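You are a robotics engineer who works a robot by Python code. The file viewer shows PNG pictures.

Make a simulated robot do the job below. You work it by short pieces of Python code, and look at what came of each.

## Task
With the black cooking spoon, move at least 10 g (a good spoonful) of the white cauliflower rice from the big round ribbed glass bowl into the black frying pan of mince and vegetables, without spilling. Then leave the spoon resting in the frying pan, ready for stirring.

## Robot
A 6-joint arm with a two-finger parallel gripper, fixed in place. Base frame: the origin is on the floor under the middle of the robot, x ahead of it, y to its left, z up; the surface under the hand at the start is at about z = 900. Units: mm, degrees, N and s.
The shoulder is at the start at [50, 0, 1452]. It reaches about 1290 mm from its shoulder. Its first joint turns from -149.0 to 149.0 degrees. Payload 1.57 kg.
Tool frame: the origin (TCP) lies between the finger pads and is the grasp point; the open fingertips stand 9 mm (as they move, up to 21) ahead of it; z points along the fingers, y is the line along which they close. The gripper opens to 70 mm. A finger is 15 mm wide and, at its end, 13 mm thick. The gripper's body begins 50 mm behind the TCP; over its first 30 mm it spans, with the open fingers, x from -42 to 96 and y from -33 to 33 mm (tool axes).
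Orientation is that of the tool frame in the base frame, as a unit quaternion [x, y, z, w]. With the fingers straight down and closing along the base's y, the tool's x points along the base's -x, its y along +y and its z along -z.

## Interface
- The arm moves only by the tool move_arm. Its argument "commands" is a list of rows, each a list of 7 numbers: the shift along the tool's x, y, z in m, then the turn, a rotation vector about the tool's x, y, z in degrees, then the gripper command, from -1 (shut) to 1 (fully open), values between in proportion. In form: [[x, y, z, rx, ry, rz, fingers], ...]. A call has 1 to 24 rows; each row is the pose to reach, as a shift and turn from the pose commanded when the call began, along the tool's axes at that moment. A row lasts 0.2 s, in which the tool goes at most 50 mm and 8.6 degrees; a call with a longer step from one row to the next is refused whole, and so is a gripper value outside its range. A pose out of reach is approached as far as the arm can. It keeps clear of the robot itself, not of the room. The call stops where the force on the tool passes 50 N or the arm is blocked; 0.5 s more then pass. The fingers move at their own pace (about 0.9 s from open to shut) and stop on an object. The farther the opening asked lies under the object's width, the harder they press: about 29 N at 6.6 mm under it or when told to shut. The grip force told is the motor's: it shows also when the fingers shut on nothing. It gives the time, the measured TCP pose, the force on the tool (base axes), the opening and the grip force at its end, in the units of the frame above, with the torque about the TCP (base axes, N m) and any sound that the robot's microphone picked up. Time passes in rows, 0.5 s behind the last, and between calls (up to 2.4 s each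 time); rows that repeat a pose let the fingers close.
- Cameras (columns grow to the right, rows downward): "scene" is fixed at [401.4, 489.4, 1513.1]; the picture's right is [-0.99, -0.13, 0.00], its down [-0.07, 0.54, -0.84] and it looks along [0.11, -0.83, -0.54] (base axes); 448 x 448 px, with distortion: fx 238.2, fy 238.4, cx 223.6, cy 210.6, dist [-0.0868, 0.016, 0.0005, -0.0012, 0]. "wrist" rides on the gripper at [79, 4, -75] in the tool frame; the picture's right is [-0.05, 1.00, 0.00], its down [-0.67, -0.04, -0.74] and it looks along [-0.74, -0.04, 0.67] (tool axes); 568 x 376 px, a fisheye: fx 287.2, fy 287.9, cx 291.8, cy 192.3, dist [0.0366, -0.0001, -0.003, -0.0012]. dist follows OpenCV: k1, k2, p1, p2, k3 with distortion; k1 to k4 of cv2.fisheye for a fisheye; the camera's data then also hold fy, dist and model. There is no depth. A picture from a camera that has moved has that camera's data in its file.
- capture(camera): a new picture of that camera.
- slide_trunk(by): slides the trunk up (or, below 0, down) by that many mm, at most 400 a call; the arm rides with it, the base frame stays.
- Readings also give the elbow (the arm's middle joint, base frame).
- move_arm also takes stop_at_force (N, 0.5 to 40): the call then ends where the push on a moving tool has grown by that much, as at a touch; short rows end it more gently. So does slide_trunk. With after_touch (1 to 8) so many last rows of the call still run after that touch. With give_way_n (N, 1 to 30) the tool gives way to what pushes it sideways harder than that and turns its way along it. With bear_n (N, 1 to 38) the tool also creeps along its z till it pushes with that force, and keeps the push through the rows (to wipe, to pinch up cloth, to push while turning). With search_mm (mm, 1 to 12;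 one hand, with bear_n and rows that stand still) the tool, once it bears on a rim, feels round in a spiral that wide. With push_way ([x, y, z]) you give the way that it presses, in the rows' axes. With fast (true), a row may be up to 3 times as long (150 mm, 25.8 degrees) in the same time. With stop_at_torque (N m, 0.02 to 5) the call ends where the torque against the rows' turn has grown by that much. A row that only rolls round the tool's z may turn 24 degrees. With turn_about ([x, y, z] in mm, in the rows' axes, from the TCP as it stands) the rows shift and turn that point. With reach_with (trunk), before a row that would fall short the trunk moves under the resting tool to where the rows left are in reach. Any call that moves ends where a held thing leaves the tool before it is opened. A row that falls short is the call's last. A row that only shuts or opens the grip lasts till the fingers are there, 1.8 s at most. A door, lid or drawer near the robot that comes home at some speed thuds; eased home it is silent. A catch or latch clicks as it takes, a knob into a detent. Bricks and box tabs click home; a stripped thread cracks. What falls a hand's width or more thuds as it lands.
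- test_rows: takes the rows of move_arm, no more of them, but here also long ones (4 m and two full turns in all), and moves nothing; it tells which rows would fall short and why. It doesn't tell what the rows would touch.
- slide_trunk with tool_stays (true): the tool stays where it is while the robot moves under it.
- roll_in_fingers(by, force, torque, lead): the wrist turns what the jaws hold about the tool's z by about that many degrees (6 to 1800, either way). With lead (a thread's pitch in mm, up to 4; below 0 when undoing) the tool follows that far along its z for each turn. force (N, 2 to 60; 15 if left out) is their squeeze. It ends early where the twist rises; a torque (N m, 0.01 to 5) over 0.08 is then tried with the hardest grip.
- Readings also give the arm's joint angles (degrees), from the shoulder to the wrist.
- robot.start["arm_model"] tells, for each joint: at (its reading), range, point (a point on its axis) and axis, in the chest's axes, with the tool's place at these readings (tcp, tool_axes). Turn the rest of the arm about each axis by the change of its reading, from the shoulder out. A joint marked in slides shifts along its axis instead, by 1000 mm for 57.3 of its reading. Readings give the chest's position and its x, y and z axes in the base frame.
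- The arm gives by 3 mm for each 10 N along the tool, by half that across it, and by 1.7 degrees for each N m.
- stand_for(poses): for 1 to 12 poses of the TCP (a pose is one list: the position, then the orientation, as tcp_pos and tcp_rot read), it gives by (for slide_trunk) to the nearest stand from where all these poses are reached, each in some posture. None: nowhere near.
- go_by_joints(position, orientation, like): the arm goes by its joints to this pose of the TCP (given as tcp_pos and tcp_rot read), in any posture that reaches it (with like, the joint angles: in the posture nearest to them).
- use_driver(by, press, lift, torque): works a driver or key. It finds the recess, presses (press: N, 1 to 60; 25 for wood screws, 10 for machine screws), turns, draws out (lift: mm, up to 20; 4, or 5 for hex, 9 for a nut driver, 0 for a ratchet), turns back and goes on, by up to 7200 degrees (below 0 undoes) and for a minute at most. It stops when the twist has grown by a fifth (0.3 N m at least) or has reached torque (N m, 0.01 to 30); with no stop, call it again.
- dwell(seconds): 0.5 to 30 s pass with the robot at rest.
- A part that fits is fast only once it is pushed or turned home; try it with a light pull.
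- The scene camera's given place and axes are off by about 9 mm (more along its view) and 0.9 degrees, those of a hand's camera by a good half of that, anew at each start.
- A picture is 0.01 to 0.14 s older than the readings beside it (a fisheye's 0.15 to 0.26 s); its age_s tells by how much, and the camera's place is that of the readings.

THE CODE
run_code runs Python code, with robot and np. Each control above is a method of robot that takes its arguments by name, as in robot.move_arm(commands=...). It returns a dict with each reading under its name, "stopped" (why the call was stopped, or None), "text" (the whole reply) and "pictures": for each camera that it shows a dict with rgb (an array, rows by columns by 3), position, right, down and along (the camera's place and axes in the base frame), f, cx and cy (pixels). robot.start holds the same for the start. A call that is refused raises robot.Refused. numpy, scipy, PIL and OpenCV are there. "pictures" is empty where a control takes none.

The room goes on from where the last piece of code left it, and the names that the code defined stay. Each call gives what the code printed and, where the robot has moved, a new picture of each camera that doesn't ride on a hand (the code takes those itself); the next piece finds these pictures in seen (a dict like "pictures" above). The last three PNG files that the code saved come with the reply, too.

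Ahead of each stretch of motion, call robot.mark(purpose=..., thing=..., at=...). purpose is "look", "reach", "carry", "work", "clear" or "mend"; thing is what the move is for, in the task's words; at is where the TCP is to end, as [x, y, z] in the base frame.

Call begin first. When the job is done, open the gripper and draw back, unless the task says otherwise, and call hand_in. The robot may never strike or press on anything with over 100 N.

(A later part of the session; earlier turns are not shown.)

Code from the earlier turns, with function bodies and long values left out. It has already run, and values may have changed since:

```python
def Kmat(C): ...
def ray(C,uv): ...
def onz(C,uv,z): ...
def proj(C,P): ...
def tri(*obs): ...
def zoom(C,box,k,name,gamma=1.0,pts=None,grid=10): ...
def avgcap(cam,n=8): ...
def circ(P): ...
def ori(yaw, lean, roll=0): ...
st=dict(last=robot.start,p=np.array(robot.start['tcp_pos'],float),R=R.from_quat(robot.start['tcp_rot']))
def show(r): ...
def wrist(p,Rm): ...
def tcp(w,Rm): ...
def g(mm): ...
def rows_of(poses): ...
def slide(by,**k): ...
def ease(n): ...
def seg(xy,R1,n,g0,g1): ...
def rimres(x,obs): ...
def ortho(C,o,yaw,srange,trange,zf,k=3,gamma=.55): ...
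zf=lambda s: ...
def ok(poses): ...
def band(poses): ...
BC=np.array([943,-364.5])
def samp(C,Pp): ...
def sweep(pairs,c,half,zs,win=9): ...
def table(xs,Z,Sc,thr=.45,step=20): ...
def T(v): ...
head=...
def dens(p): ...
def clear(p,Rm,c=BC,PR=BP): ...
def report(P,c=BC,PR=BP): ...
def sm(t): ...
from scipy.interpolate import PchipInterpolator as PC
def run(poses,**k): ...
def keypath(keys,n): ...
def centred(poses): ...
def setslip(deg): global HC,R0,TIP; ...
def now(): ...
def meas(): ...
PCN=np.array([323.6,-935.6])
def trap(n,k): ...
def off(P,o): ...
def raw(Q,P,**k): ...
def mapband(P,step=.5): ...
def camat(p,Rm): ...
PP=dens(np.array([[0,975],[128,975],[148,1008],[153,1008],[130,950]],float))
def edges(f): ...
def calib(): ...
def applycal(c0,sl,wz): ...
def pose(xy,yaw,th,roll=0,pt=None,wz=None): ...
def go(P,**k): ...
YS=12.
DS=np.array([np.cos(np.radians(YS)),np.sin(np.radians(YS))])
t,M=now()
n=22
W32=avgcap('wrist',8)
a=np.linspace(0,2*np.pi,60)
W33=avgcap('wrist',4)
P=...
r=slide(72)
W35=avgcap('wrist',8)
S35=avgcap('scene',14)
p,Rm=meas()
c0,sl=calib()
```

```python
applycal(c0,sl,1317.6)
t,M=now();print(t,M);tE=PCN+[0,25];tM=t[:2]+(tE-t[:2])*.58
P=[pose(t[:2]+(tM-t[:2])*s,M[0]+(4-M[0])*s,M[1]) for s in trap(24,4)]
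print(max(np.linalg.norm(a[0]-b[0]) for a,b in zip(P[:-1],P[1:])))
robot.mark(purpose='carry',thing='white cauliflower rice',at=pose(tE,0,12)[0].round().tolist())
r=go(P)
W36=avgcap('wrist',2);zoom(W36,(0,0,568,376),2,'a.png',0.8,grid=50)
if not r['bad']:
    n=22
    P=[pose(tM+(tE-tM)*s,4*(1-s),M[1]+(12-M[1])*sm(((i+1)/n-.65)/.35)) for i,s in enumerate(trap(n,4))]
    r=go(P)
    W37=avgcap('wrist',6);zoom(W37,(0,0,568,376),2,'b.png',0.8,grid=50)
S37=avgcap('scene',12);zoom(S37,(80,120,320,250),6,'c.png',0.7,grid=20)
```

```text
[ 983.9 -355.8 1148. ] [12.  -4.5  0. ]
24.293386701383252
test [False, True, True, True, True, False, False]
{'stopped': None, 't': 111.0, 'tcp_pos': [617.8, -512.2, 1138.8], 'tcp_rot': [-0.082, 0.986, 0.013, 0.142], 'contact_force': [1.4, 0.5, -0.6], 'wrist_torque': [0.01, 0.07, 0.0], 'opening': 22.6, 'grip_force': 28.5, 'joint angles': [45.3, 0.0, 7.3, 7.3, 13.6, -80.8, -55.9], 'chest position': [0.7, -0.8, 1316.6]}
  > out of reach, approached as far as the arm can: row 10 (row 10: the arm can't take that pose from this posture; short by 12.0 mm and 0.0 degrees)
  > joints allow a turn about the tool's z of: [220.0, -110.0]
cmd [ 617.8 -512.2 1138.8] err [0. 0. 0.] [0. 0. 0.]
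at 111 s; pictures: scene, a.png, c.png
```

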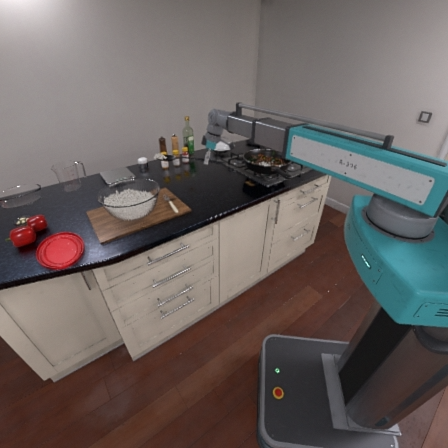

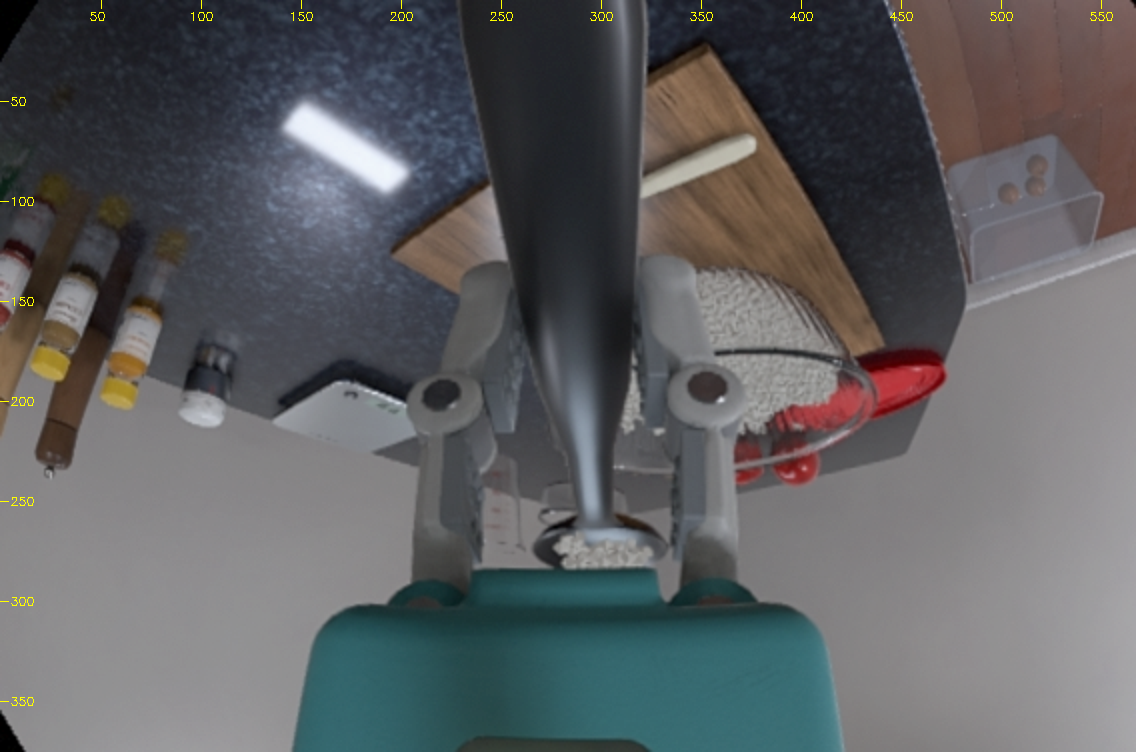

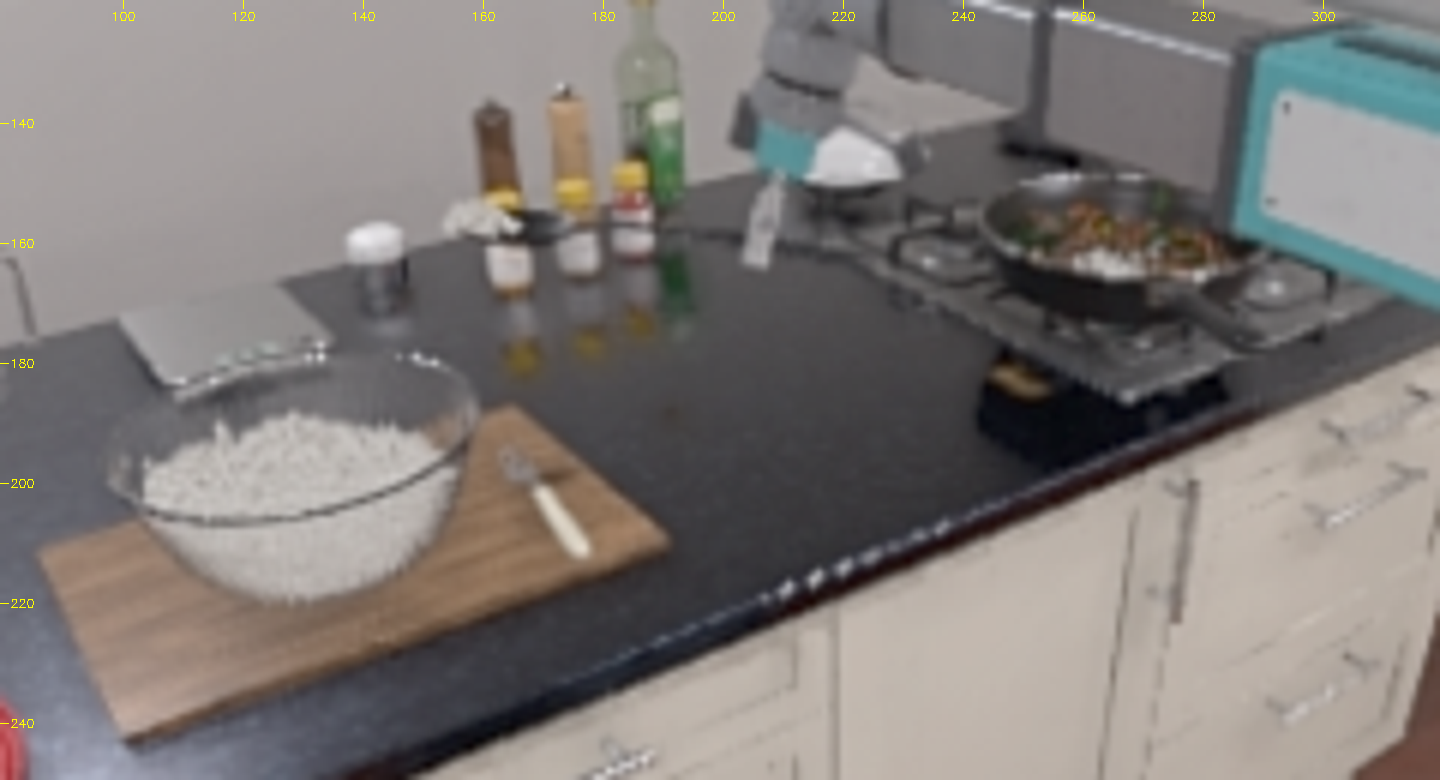

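```python
c0,sl=calib();applycal(c0,sl,1317.6)
t,M=now();print(t,M);tM=t[:2]+(tE-t[:2])*.5
P=[pose(t[:2]+(tM-t[:2])*s,M[0]+(5-M[0])*s,M[1]) for s in trap(24,2.5)]
print(max(np.linalg.norm(a[0]-b[0]) for a,b in zip(P[:-1],P[1:])))
robot.mark(purpose='carry',thing='white cauliflower rice',at=pose(tE,0,12)[0].round().tolist())
r=go(P)
W36=avgcap('wrist',2);zoom(W36,(0,0,568,376),2,'a.png',0.8,grid=50)
if not r['bad']:
    n=24
    P=[pose(tM+(tE-tM)*s,5*(1-s),M[1]+(6-M[1])*sm(((i+1)/n-.72)/.28)) for i,s in enumerate(trap(n,2.5))]
    r=go(P)
    W37=avgcap('wrist',6);zoom(W37,(0,0,568,376),2,'b.png',0.8,grid=50)
S37=avgcap('scene',12);zoom(S37,(80,120,320,250),6,'c.png',0.7,grid=20)
```

```text
short [[-0.6, 3.1], [-0.6, 3.2], [-0.5, 3.1], [-0.7, 3.1]]
(1, 0) [[0.6, 5.0], [-0.3, 4.1]]
(0, 1) [[0.6, 5.0], [-0.4, 3.9]]
c0 1.28 slope/m [2.3 2.7]
[ 839.5 -474.  1146.8] [ 9.5 -4.5  0. ]
15.309156208144412
test [False, False, False, True, True, True, True]
{'stopped': None, 't': 116.3, 'tcp_pos': [356.9, -710.3, 1139.1], 'tcp_rot': [-0.041, 0.989, 0.006, 0.142], 'contact_force': [0.2, 0.1, 0.0], 'wrist_torque': [0.02, 0.06, 0.04], 'opening': 22.6, 'grip_force': 28.6, 'joint angles': [70.4, 0.0, 8.0, 8.0, 15.8, -85.9, -75.8], 'chest position': [-0.1, 0.9, 1316.9]}
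  > joints allow a turn about the tool's z of: [0.0, 0.0]
cmd [ 357.5 -712.9 1138.4] err [-0.6  2.6  0.7] [ 0.  -0.1 -0.3]
test [False, False, False, False, True, True, True]
Traceback (most recent call last):
  File "code52", line 12, in <module>
    r=go(P)
  File "code47", line 12, in go
    assert m[3]
           ~^^^
AssertionError
at 116 s; pictures: scene, a.png
```

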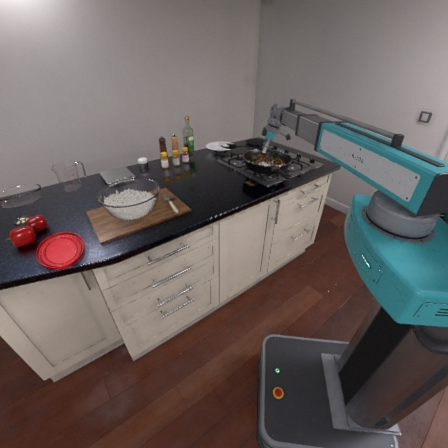

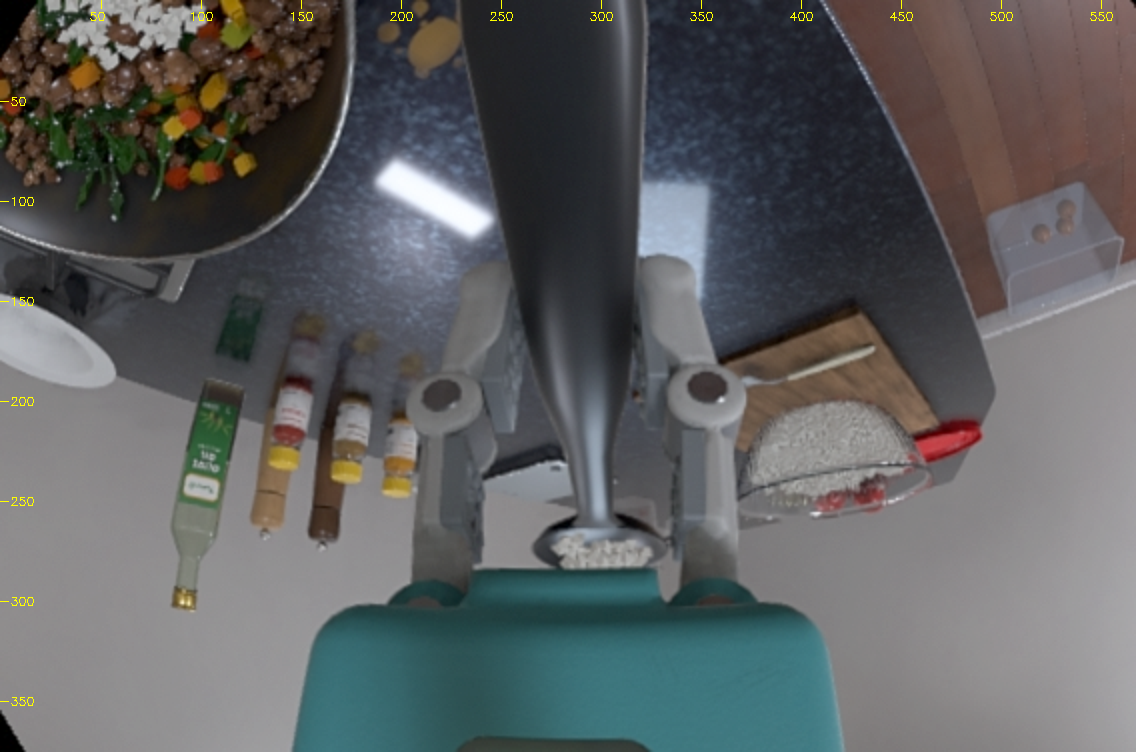

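```python
def go(P,**k):
    n=len(P)
    e0=edges(lambda dz:ok(off(P[:2],[dz]*2)));c0=np.mean(e0)
    best=None
    for c1 in c0+np.arange(-2,1.1,.5):
        o=np.interp(np.arange(n),[0,5,15],[c0,c0,c1])
        ds=np.arange(-2.5,2.6,.5);m=np.array([ok(off(P,o+d)) for d in ds])
        sc=m.sum()-1.2*abs(c1-c0*.7)
        if m.any() and (best is None or sc>best[0]): best=(sc,o+ds[m].mean()*.7,m.sum())
    o=best[1];print('start band',np.round(e0,1),'offsets',np.round(o[[0,-1]],1),'width',best[2])
    Q=off(P,o);assert ok(Q)
    return raw(Q,Q,**k)
robot.mark(purpose='carry',thing='white cauliflower rice',at=P[-1][0].round().tolist())
r=go(P)
W37=avgcap('wrist',6);zoom(W37,(0,0,568,376),2,'b.png',0.8,grid=50)
S37=avgcap('scene',12);zoom(S37,(80,120,320,250),6,'c.png',0.7,grid=20)
```

```text
start band [-0.9  4.1] offsets [1.4 0.9] width 6
{'stopped': None, 't': 121.2, 'tcp_pos': [98.2, -912.2, 1131.6], 'tcp_rot': [0.003, 0.999, -0.003, 0.049], 'contact_force': [0.2, -0.1, -0.7], 'wrist_torque': [-0.03, 0.05, 0.01], 'opening': 22.6, 'grip_force': 29.0, 'joint angles': [88.2, 0.0, 12.3, 12.3, 5.7, -89.5, -87.9], 'chest position': [-0.2, 0.8, 1317.2]}
  > joints allow a turn about the tool's z of: [0.0, 0.0]
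cmd [ 100.7 -911.6 1133.1] err [-2.5 -0.6 -1.5] [-0.3  0.1 -0.4]
at 121 s; pictures: scene, b.png, c.png
```

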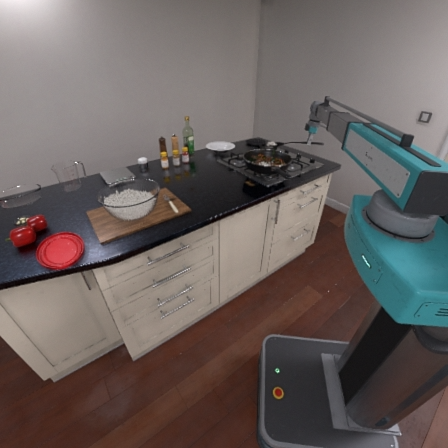

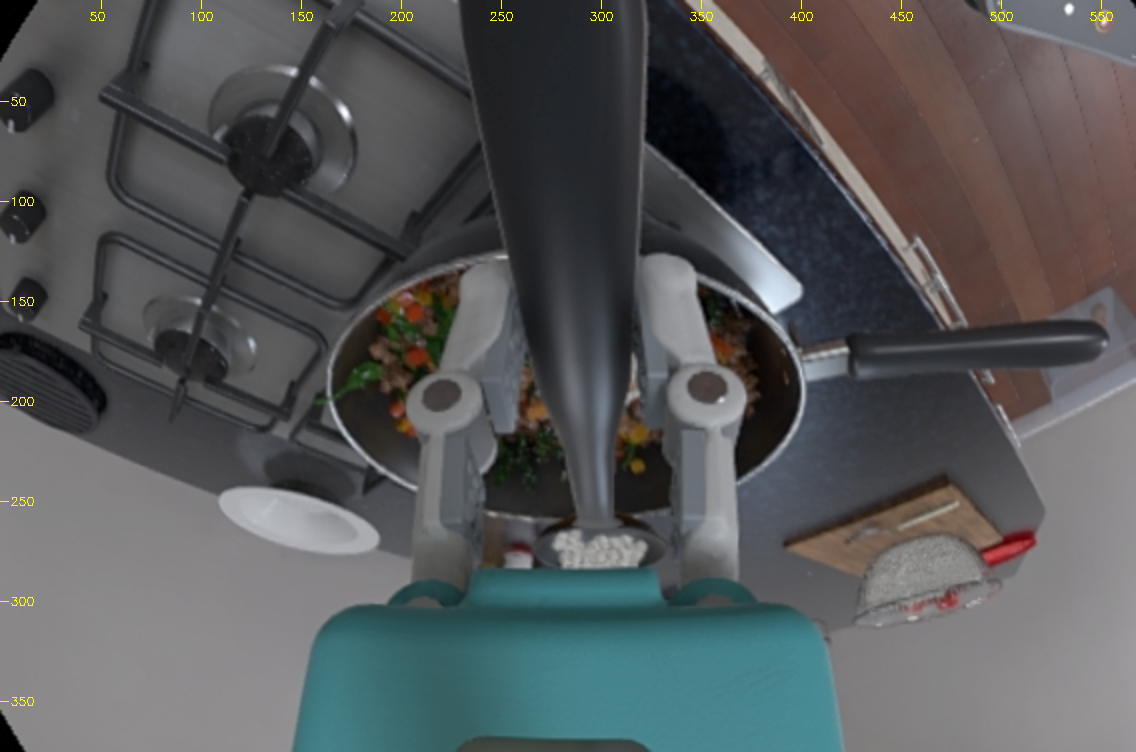

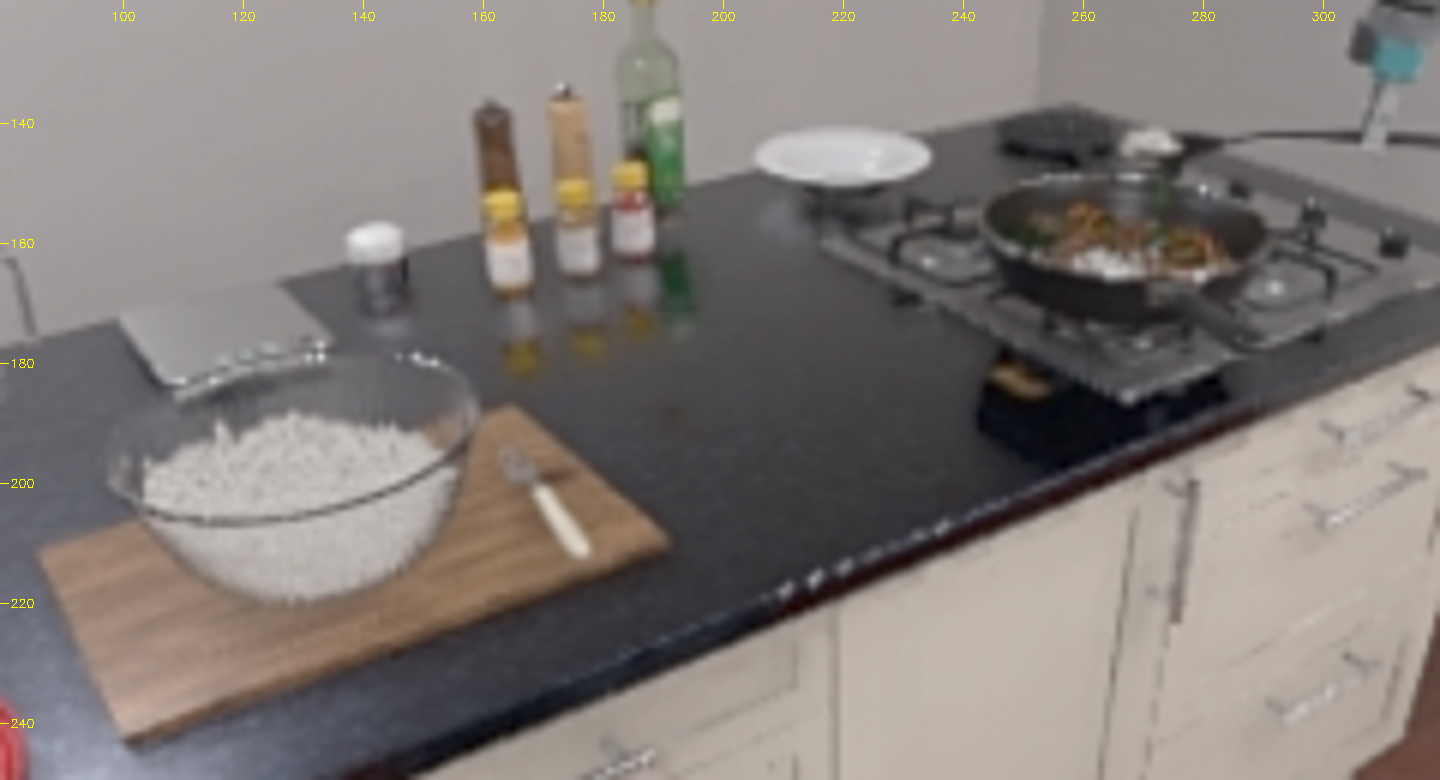

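```python
tD=PCN+[-12,25]
P=[pose(tE+(tD-tE)*s,24*s,6+(98-6)*s) for s in trap(24,2.5)]
print(max(np.linalg.norm(a[0]-b[0]) for a,b in zip(P[:-1],P[1:])),min(min(clear(p,Rm,PCN,PP)) for p,Rm,_ in P))
robot.mark(purpose='work',thing='white cauliflower rice',at=P[-1][0].round().tolist())
r=go(P)
W38=avgcap('wrist',6);zoom(W38,(0,0,568,376),2,'a.png',0.8,grid=50)
S38=avgcap('scene',12);zoom(S38,(235,115,315,180),16,'c.png',0.8)
```

```text
21.19693362513604 18
start band [-0.6  4.5] offsets [2.1 0.6] width 8
{'stopped': None, 't': 126.8, 'tcp_pos': [345.3, -894.8, 1305.7], 'tcp_rot': [-0.152, 0.714, -0.142, -0.669], 'contact_force': [-0.1, -0.4, -1.3], 'wrist_torque': [0.02, -0.02, 0.0], 'opening': 22.6, 'grip_force': 28.9, 'joint angles': [60.4, 0.0, 13.3, 13.3, -86.3, -95.6, -89.7], 'chest position': [0.0, 0.9, 1317.1]}
  > joints allow a turn about the tool's z of: [260.0, -80.0]
cmd [ 348.3 -895.4 1306.2] err [-3.   0.6 -0.5] [ 0. -0.  0.]
at 127 s; pictures: scene, a.png, c.png
```

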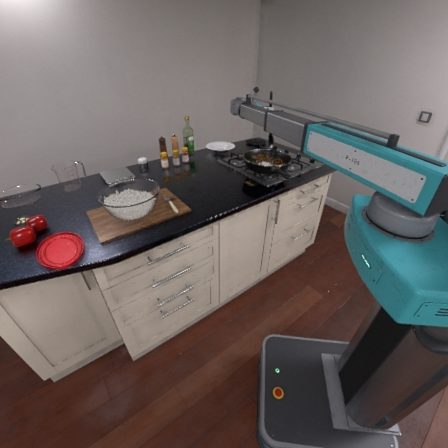

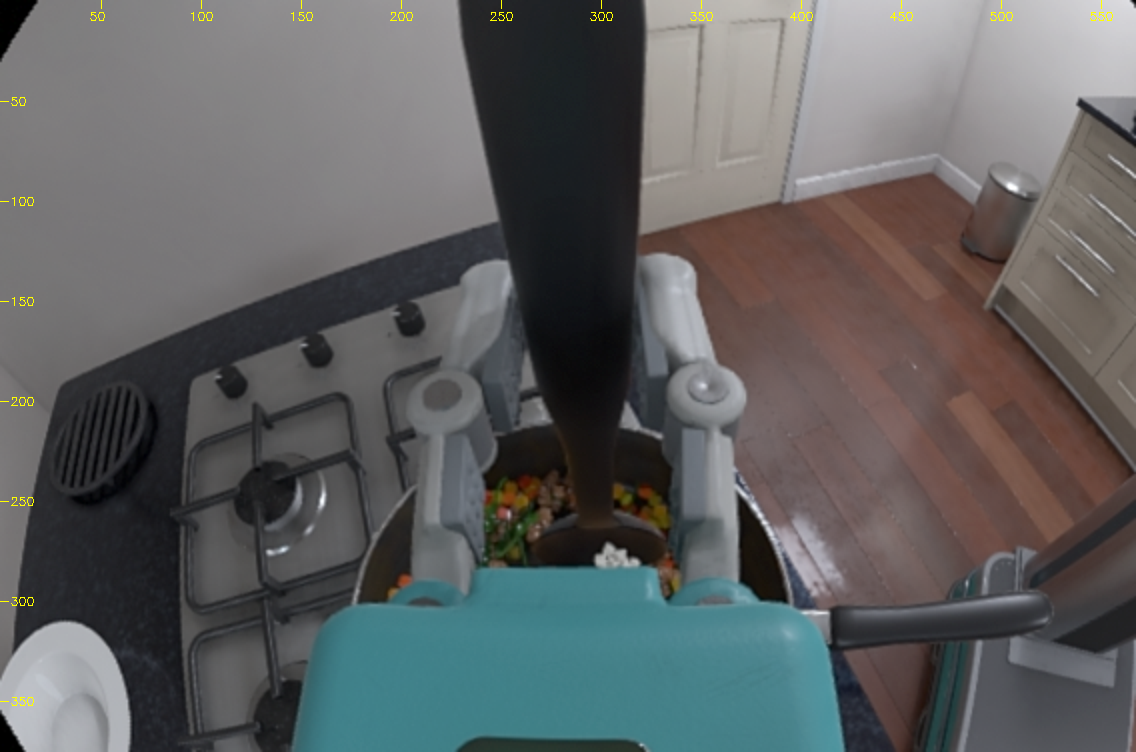

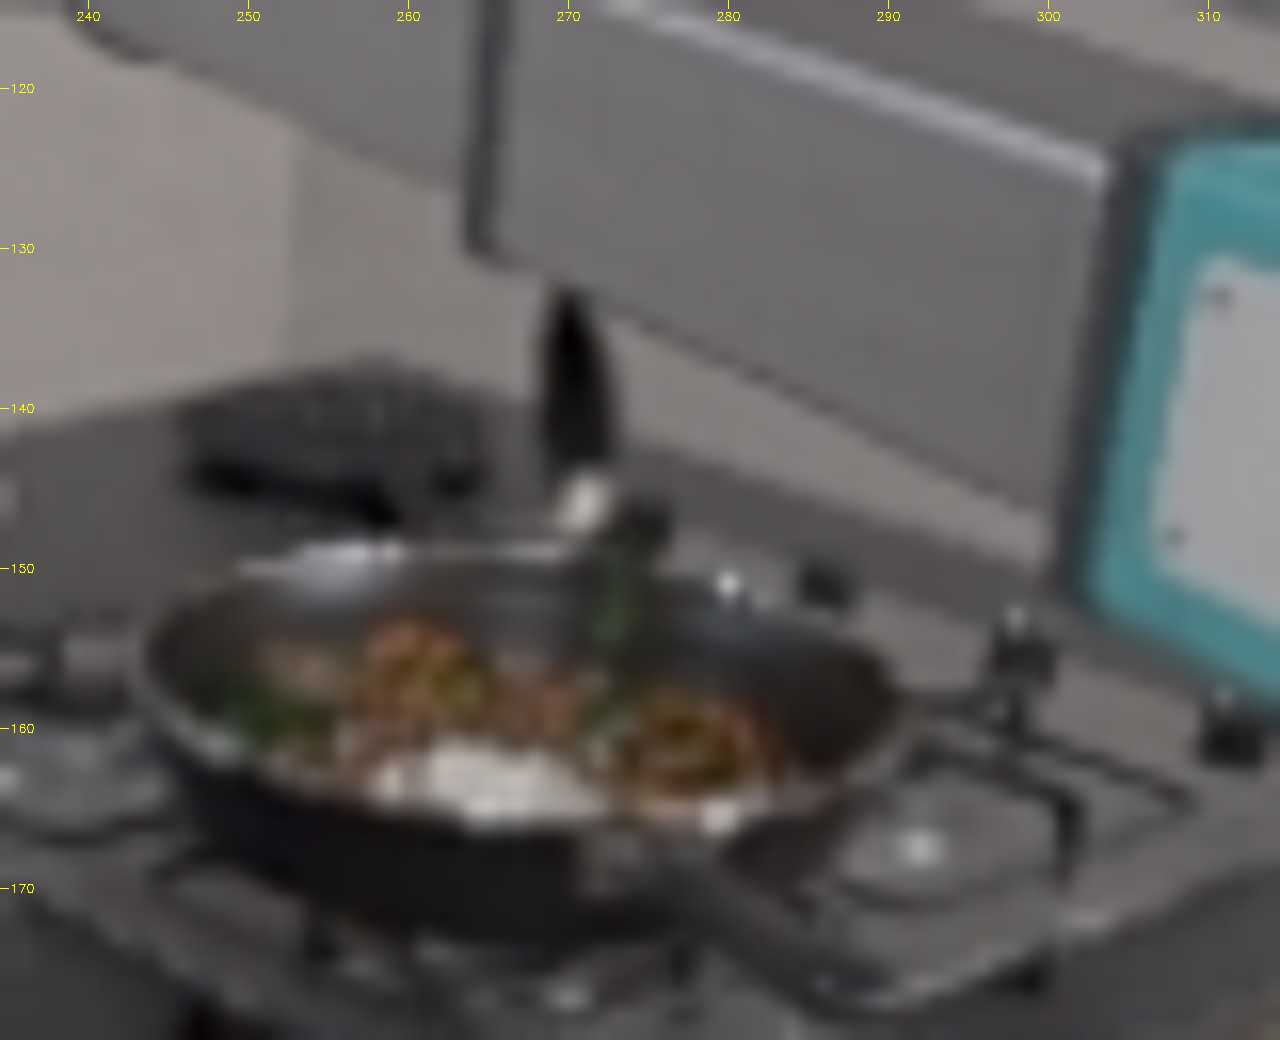

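```python
P=[pose(tD+np.array([-8,-10])*s,24,98+16*s) for s in trap(5,1.5)]
robot.mark(purpose='work',thing='white cauliflower rice',at=P[-1][0].round().tolist())
r=go(P)
W39=avgcap('wrist',6);zoom(W39,(0,0,568,376),2,'a.png',0.8,grid=50)
S39=avgcap('scene',12);zoom(S39,(235,115,315,180),16,'c.png',0.8)
```

```text
start band [-2.9  4.1] offsets [0.8 0.8] width 10
{'stopped': None, 't': 128.5, 'tcp_pos': [391.6, -880.7, 1356.1], 'tcp_rot': [0.131, -0.615, 0.161, 0.761], 'contact_force': [-0.3, 0.2, -1.1], 'wrist_torque': [0.02, -0.01, 0.0], 'opening': 22.6, 'grip_force': 29.0, 'joint angles': [57.7, 0.0, 13.6, 13.6, -102.2, -98.1, -91.8], 'chest position': [0.1, 1.0, 1317.4]}
  > joints allow a turn about the tool's z of: [260.0, -80.0]
cmd [ 394.7 -881.1 1358.1] err [-3.1  0.4 -2. ] [ 0.2 -0.2 -0. ]
at 129 s; pictures: scene, a.png, c.png
```

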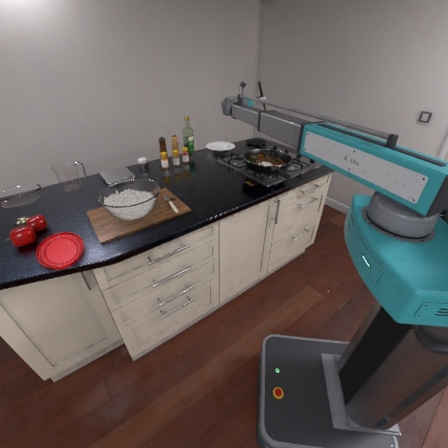

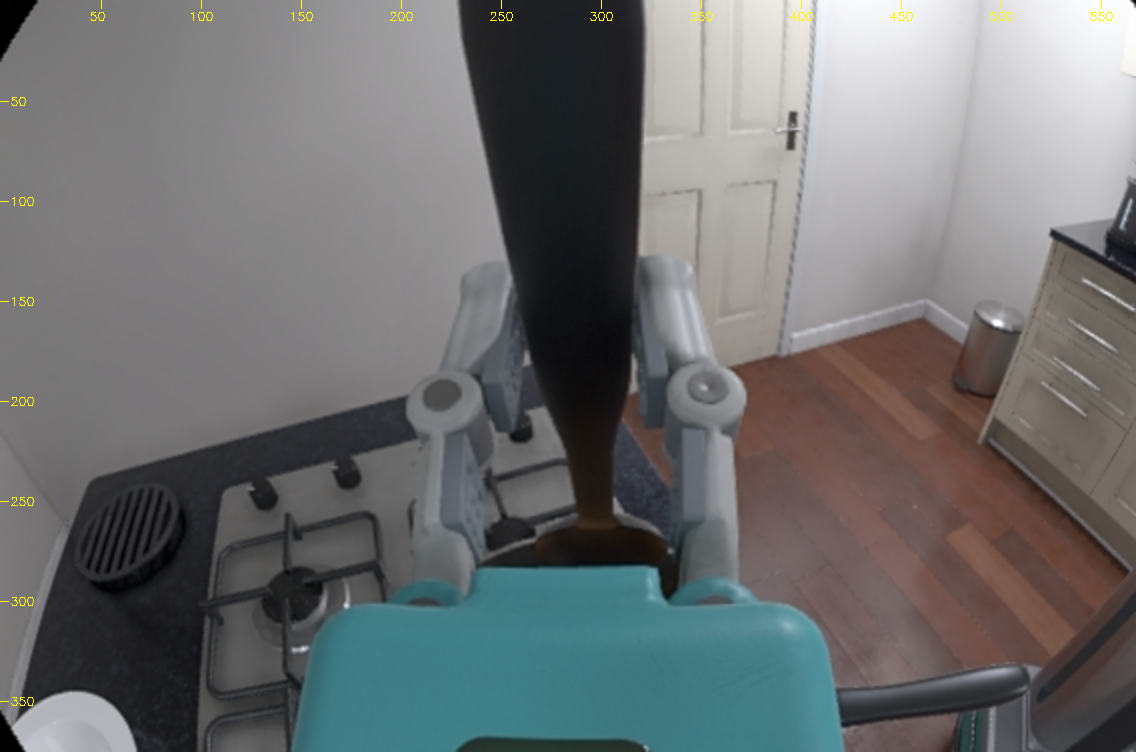

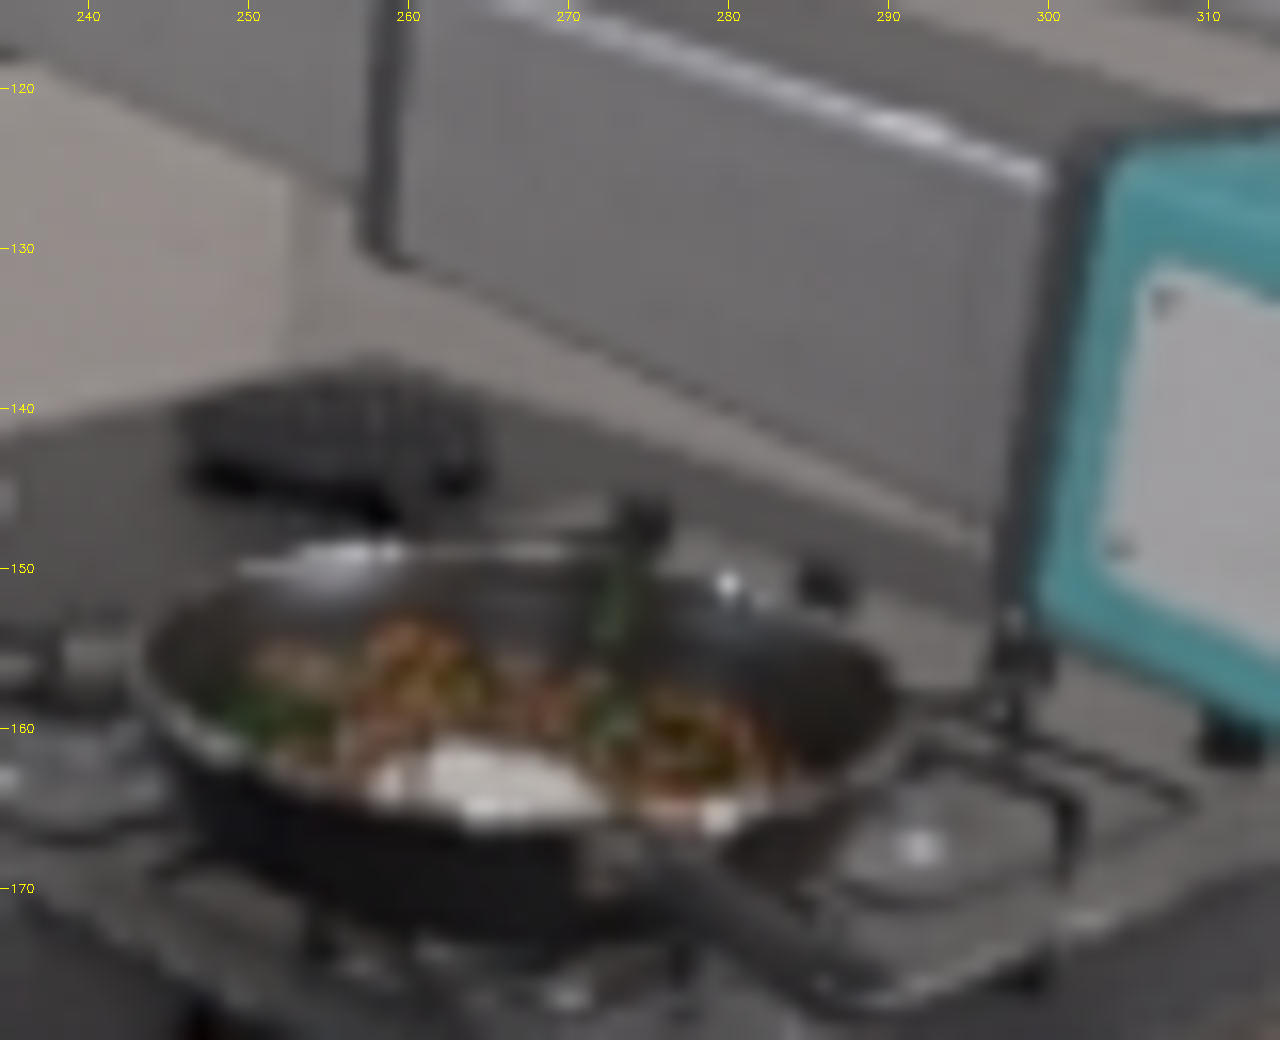

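```python
YF=-20.;DF=np.array([np.cos(np.radians(YF)),np.sin(np.radians(YF))]);NF=np.array([-DF[1],DF[0]])
t0=tD+np.array([-8,-10]);tF=PCN+100*DF+[2,0]
P=[pose(t0+(tF-t0)*s,24+(YF-24)*s**1.6,114+(11.5-114)*s) for s in trap(24,2.5)]
print(max(np.linalg.norm(a[0]-b[0]) for a,b in zip(P[:-1],P[1:])),min(min(clear(p,Rm,PCN,PP)) for p,Rm,_ in P))
robot.mark(purpose='carry',thing='black cooking spoon',at=[round(P[-1][0][0]),round(P[-1][0][1]),1020])
r=go(P)
W40=avgcap('wrist',6)
a=np.linspace(0,2*np.pi,60);RIM=np.c_[PCN[0]+150.2*np.cos(a),PCN[1]+150.2*np.sin(a),0*a+1006.3]
zoom(W40,(0,0,568,376),2,'a.png',0.8,grid=50,pts=proj(W40,RIM))
if not r['bad']:
    r=slide(1050-r['tcp_pos'][2])
    W41=avgcap('wrist',6);zoom(W41,(0,0,568,376),2,'b.png',0.8,grid=50,pts=proj(W41,RIM))
    S41=avgcap('scene',12);zoom(S41,(235,125,315,190),16,'c.png',0.7)
    p,Rm=meas();print((p[:2]-PCN)@DF,(p[:2]-PCN)@NF)
```

```text
21.609018660508468 18
start band [-2.5  4.4] offsets [1.1 0.6] width 8
{'stopped': None, 't': 134.0, 'tcp_pos': [212.7, -896.3, 1131.8], 'tcp_rot': [0.173, 0.985, 0.001, 0.003], 'contact_force': [-0.9, -0.6, -0.9], 'wrist_torque': [0.02, 0.05, -0.04], 'opening': 22.6, 'grip_force': 28.4, 'joint angles': [79.8, 0.0, 12.3, 12.3, 0.3, -90.0, -59.8], 'chest position': [-0.1, 0.8, 1316.9]}
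  > joints allow a turn about the tool's z of: [0.0, 0.0]
cmd [ 213.6 -895.9 1131.9] err [-0.9 -0.4 -0.1] [ 0.1 -0.2  0.1]
{'stopped': None, 't': 135.5, 'tcp_pos': [211.4, -895.3, 1049.8], 'tcp_rot': [0.173, 0.985, 0.0, 0.003], 'contact_force': [0.5, -0.5, -0.3], 'wrist_torque': [0.0, 0.06, 0.02], 'opening': 22.6, 'grip_force': 29.2, 'joint angles': [79.8, 0.0, 12.3, 12.3, 0.3, -90.0, -59.9], 'chest position': [0.9, 0.1, 1234.9]}
-119.21692382820342 -0.5050474634678618
at 136 s; pictures: scene, a.png, b.png, c.png
```

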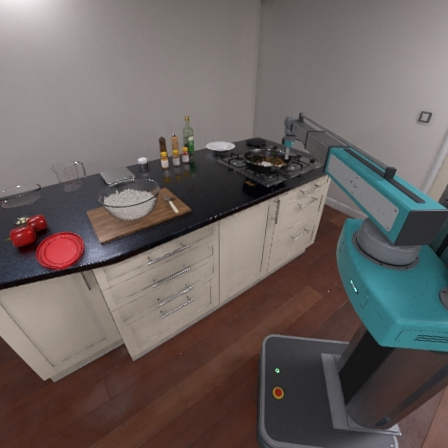

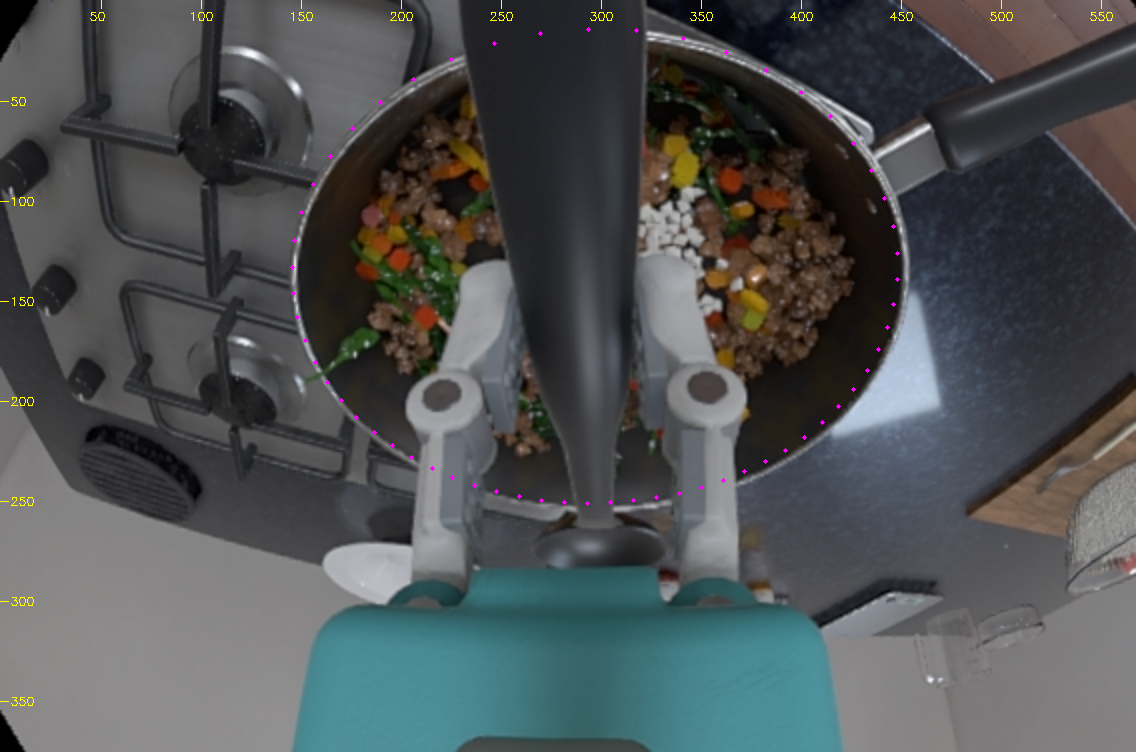

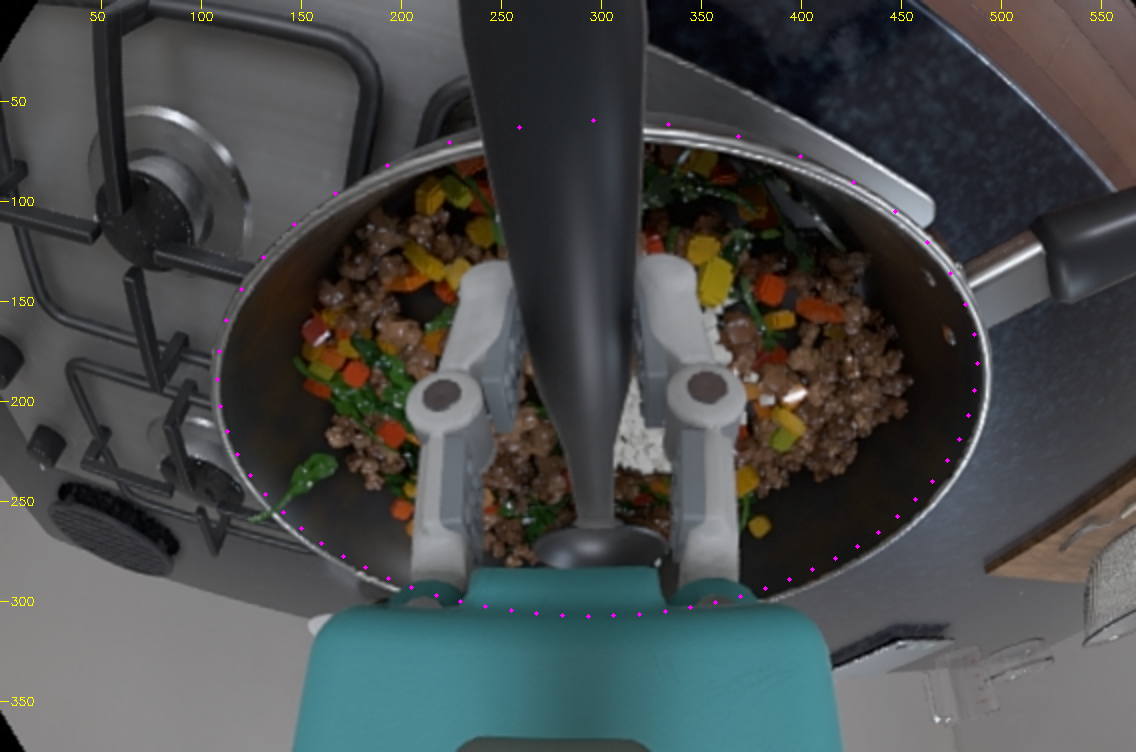

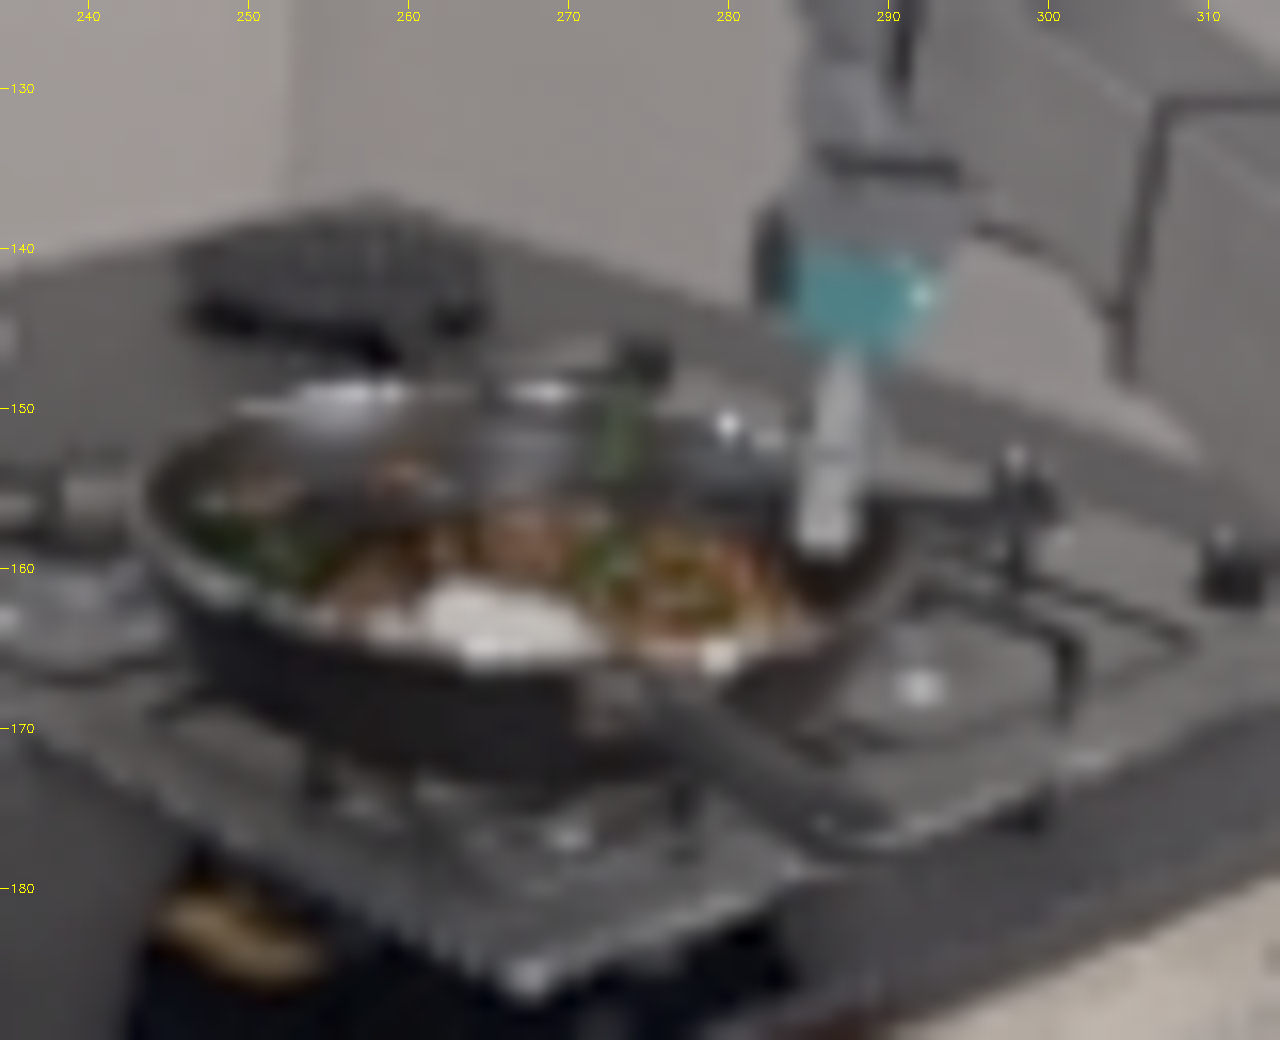

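```python
robot.mark(purpose='carry',thing='black cooking spoon',at=[212,-895,1020])
r=slide(-30,stop_at_force=2.5)
W42=avgcap('wrist',6);zoom(W42,(0,0,568,376),2,'b.png',0.8,grid=50)
S42=avgcap('scene',12);zoom(S42,(235,125,315,190),16,'c.png',0.7)
```

```text
{'stopped': 'the force on the tool changed by as much as was asked; the commanded pose is now the measured one', 't': 137.6, 'tcp_pos': [212.0, -894.3, 1026.7], 'tcp_rot': [0.178, 0.984, 0.0, 0.001], 'contact_force': [0.0, 0.6, 0.3], 'wrist_torque': [0.0, -0.03, -0.04], 'opening': 22.6, 'grip_force': 28.8, 'joint angles': [79.8, 0.0, 12.3, 12.3, 0.1, -89.9, -59.3], 'chest position': [-0.3, -0.2, 1213.6]}
  > stopped: the force on the tool changed by as much as was asked; the commanded pose is now the measured one
at 138 s; pictures: scene, b.png, c.png
```

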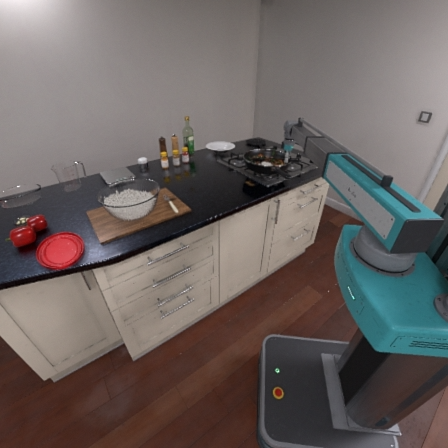

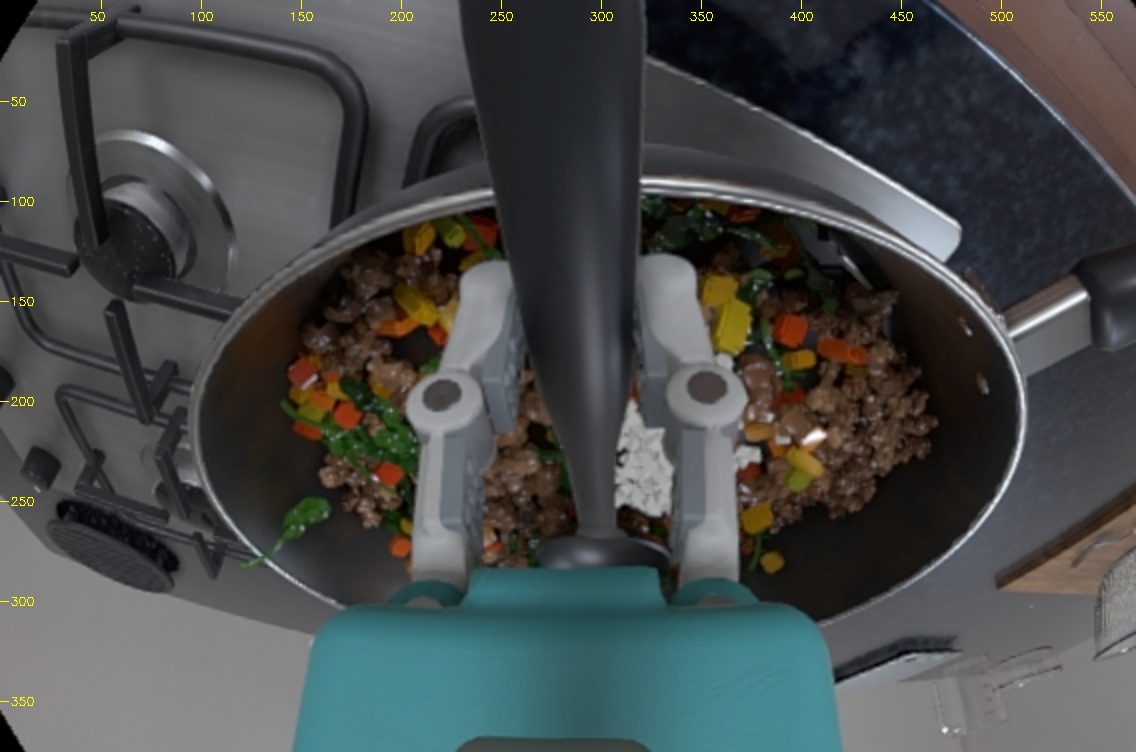

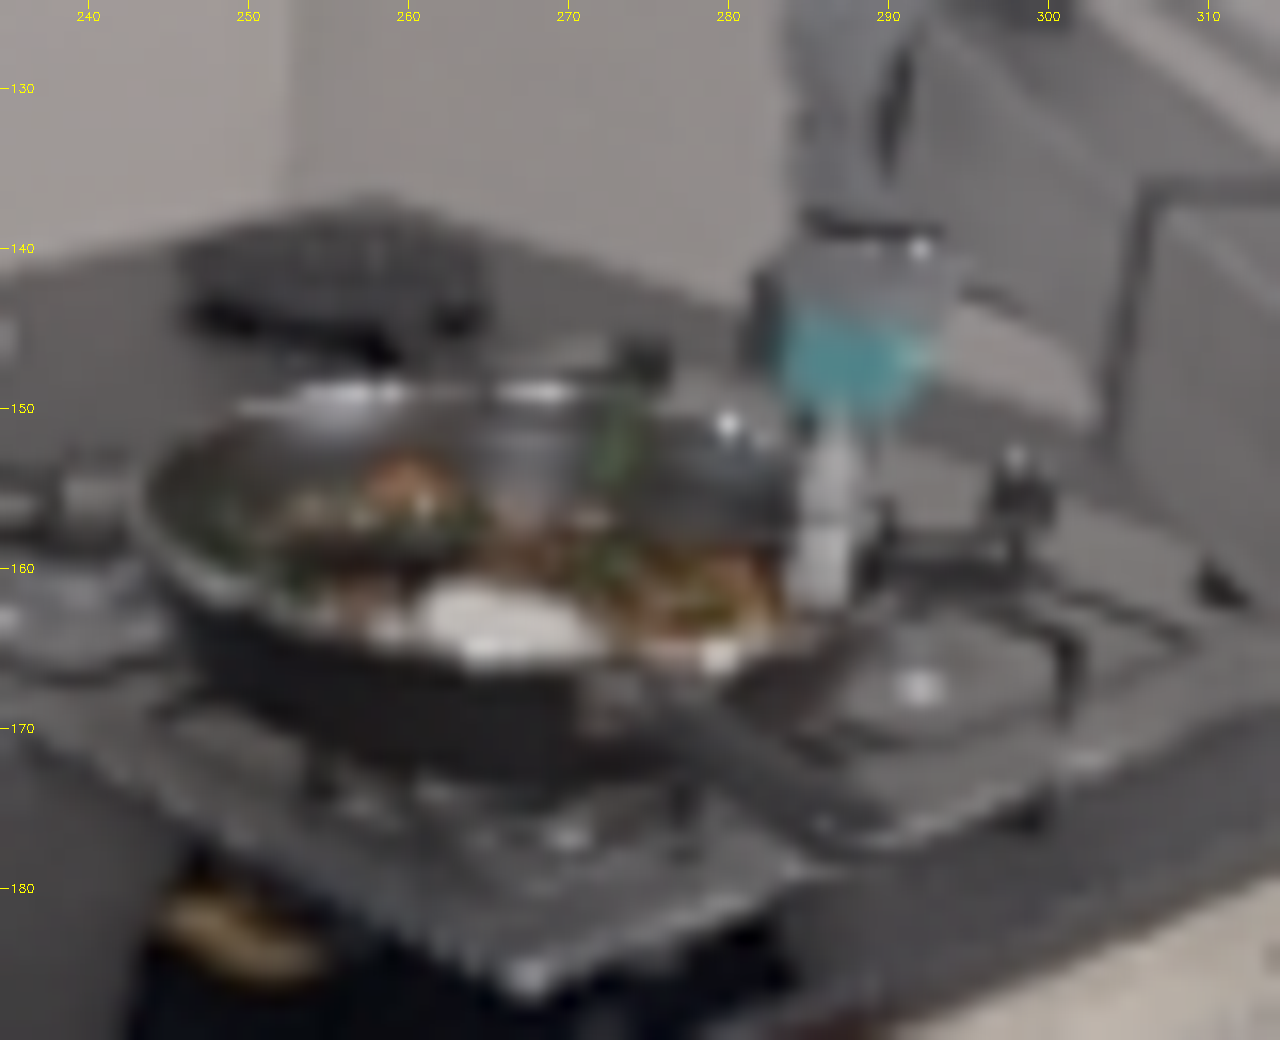

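```python
robot.mark(purpose='carry',thing='black cooking spoon',at=[212,-895,1021])
r=slide(-6,stop_at_force=4)
W43=avgcap('wrist',3);zoom(W43,(0,0,568,376),2,'a.png',0.8,grid=50)
robot.mark(purpose='clear',thing='black cooking spoon',at=[212,-895,1190])
r=robot.move_arm(commands=[[0,0,0,0,0,0,g(x)] for x in (27,36,48)]);show(r);st['last']=r
W44=avgcap('wrist',6);zoom(W44,(0,0,568,376),2,'b.png',0.8,grid=50)
```

```text
{'stopped': 'the force on the tool changed by as much as was asked; the commanded pose is now the measured one', 't': 139.0, 'tcp_pos': [211.4, -894.7, 1025.5], 'tcp_rot': [0.178, 0.984, -0.001, 0.001], 'contact_force': [-0.5, 0.3, -0.3], 'wrist_torque': [-0.01, -0.03, -0.04], 'opening': 22.6, 'grip_force': 29.4, 'joint angles': [79.8, 0.0, 12.3, 12.3, 0.1, -89.8, -59.3], 'chest position': [-0.4, -0.4, 1212.4]}
  > stopped: the force on the tool changed by as much as was asked; the commanded pose is now the measured one
{'stopped': None, 't': 140.8, 'tcp_pos': [210.6, -895.1, 1026.1], 'tcp_rot': [0.178, 0.984, -0.001, 0.002], 'contact_force': [-0.4, 0.3, -0.1], 'wrist_torque': [-0.03, 0.02, 0.0], 'opening': 47.6, 'grip_force': 0.0, 'joint angles': [79.8, 0.0, 12.3, 12.3, 0.2, -89.8, -59.3], 'chest position': [-0.3, -0.7, 1212.5]}
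  > mean force: [0.02, -0.02, 0.13]
  > joints allow a turn about the tool's z of: [230.0, -110.0]
at 141 s; pictures: scene, a.png, b.png
```

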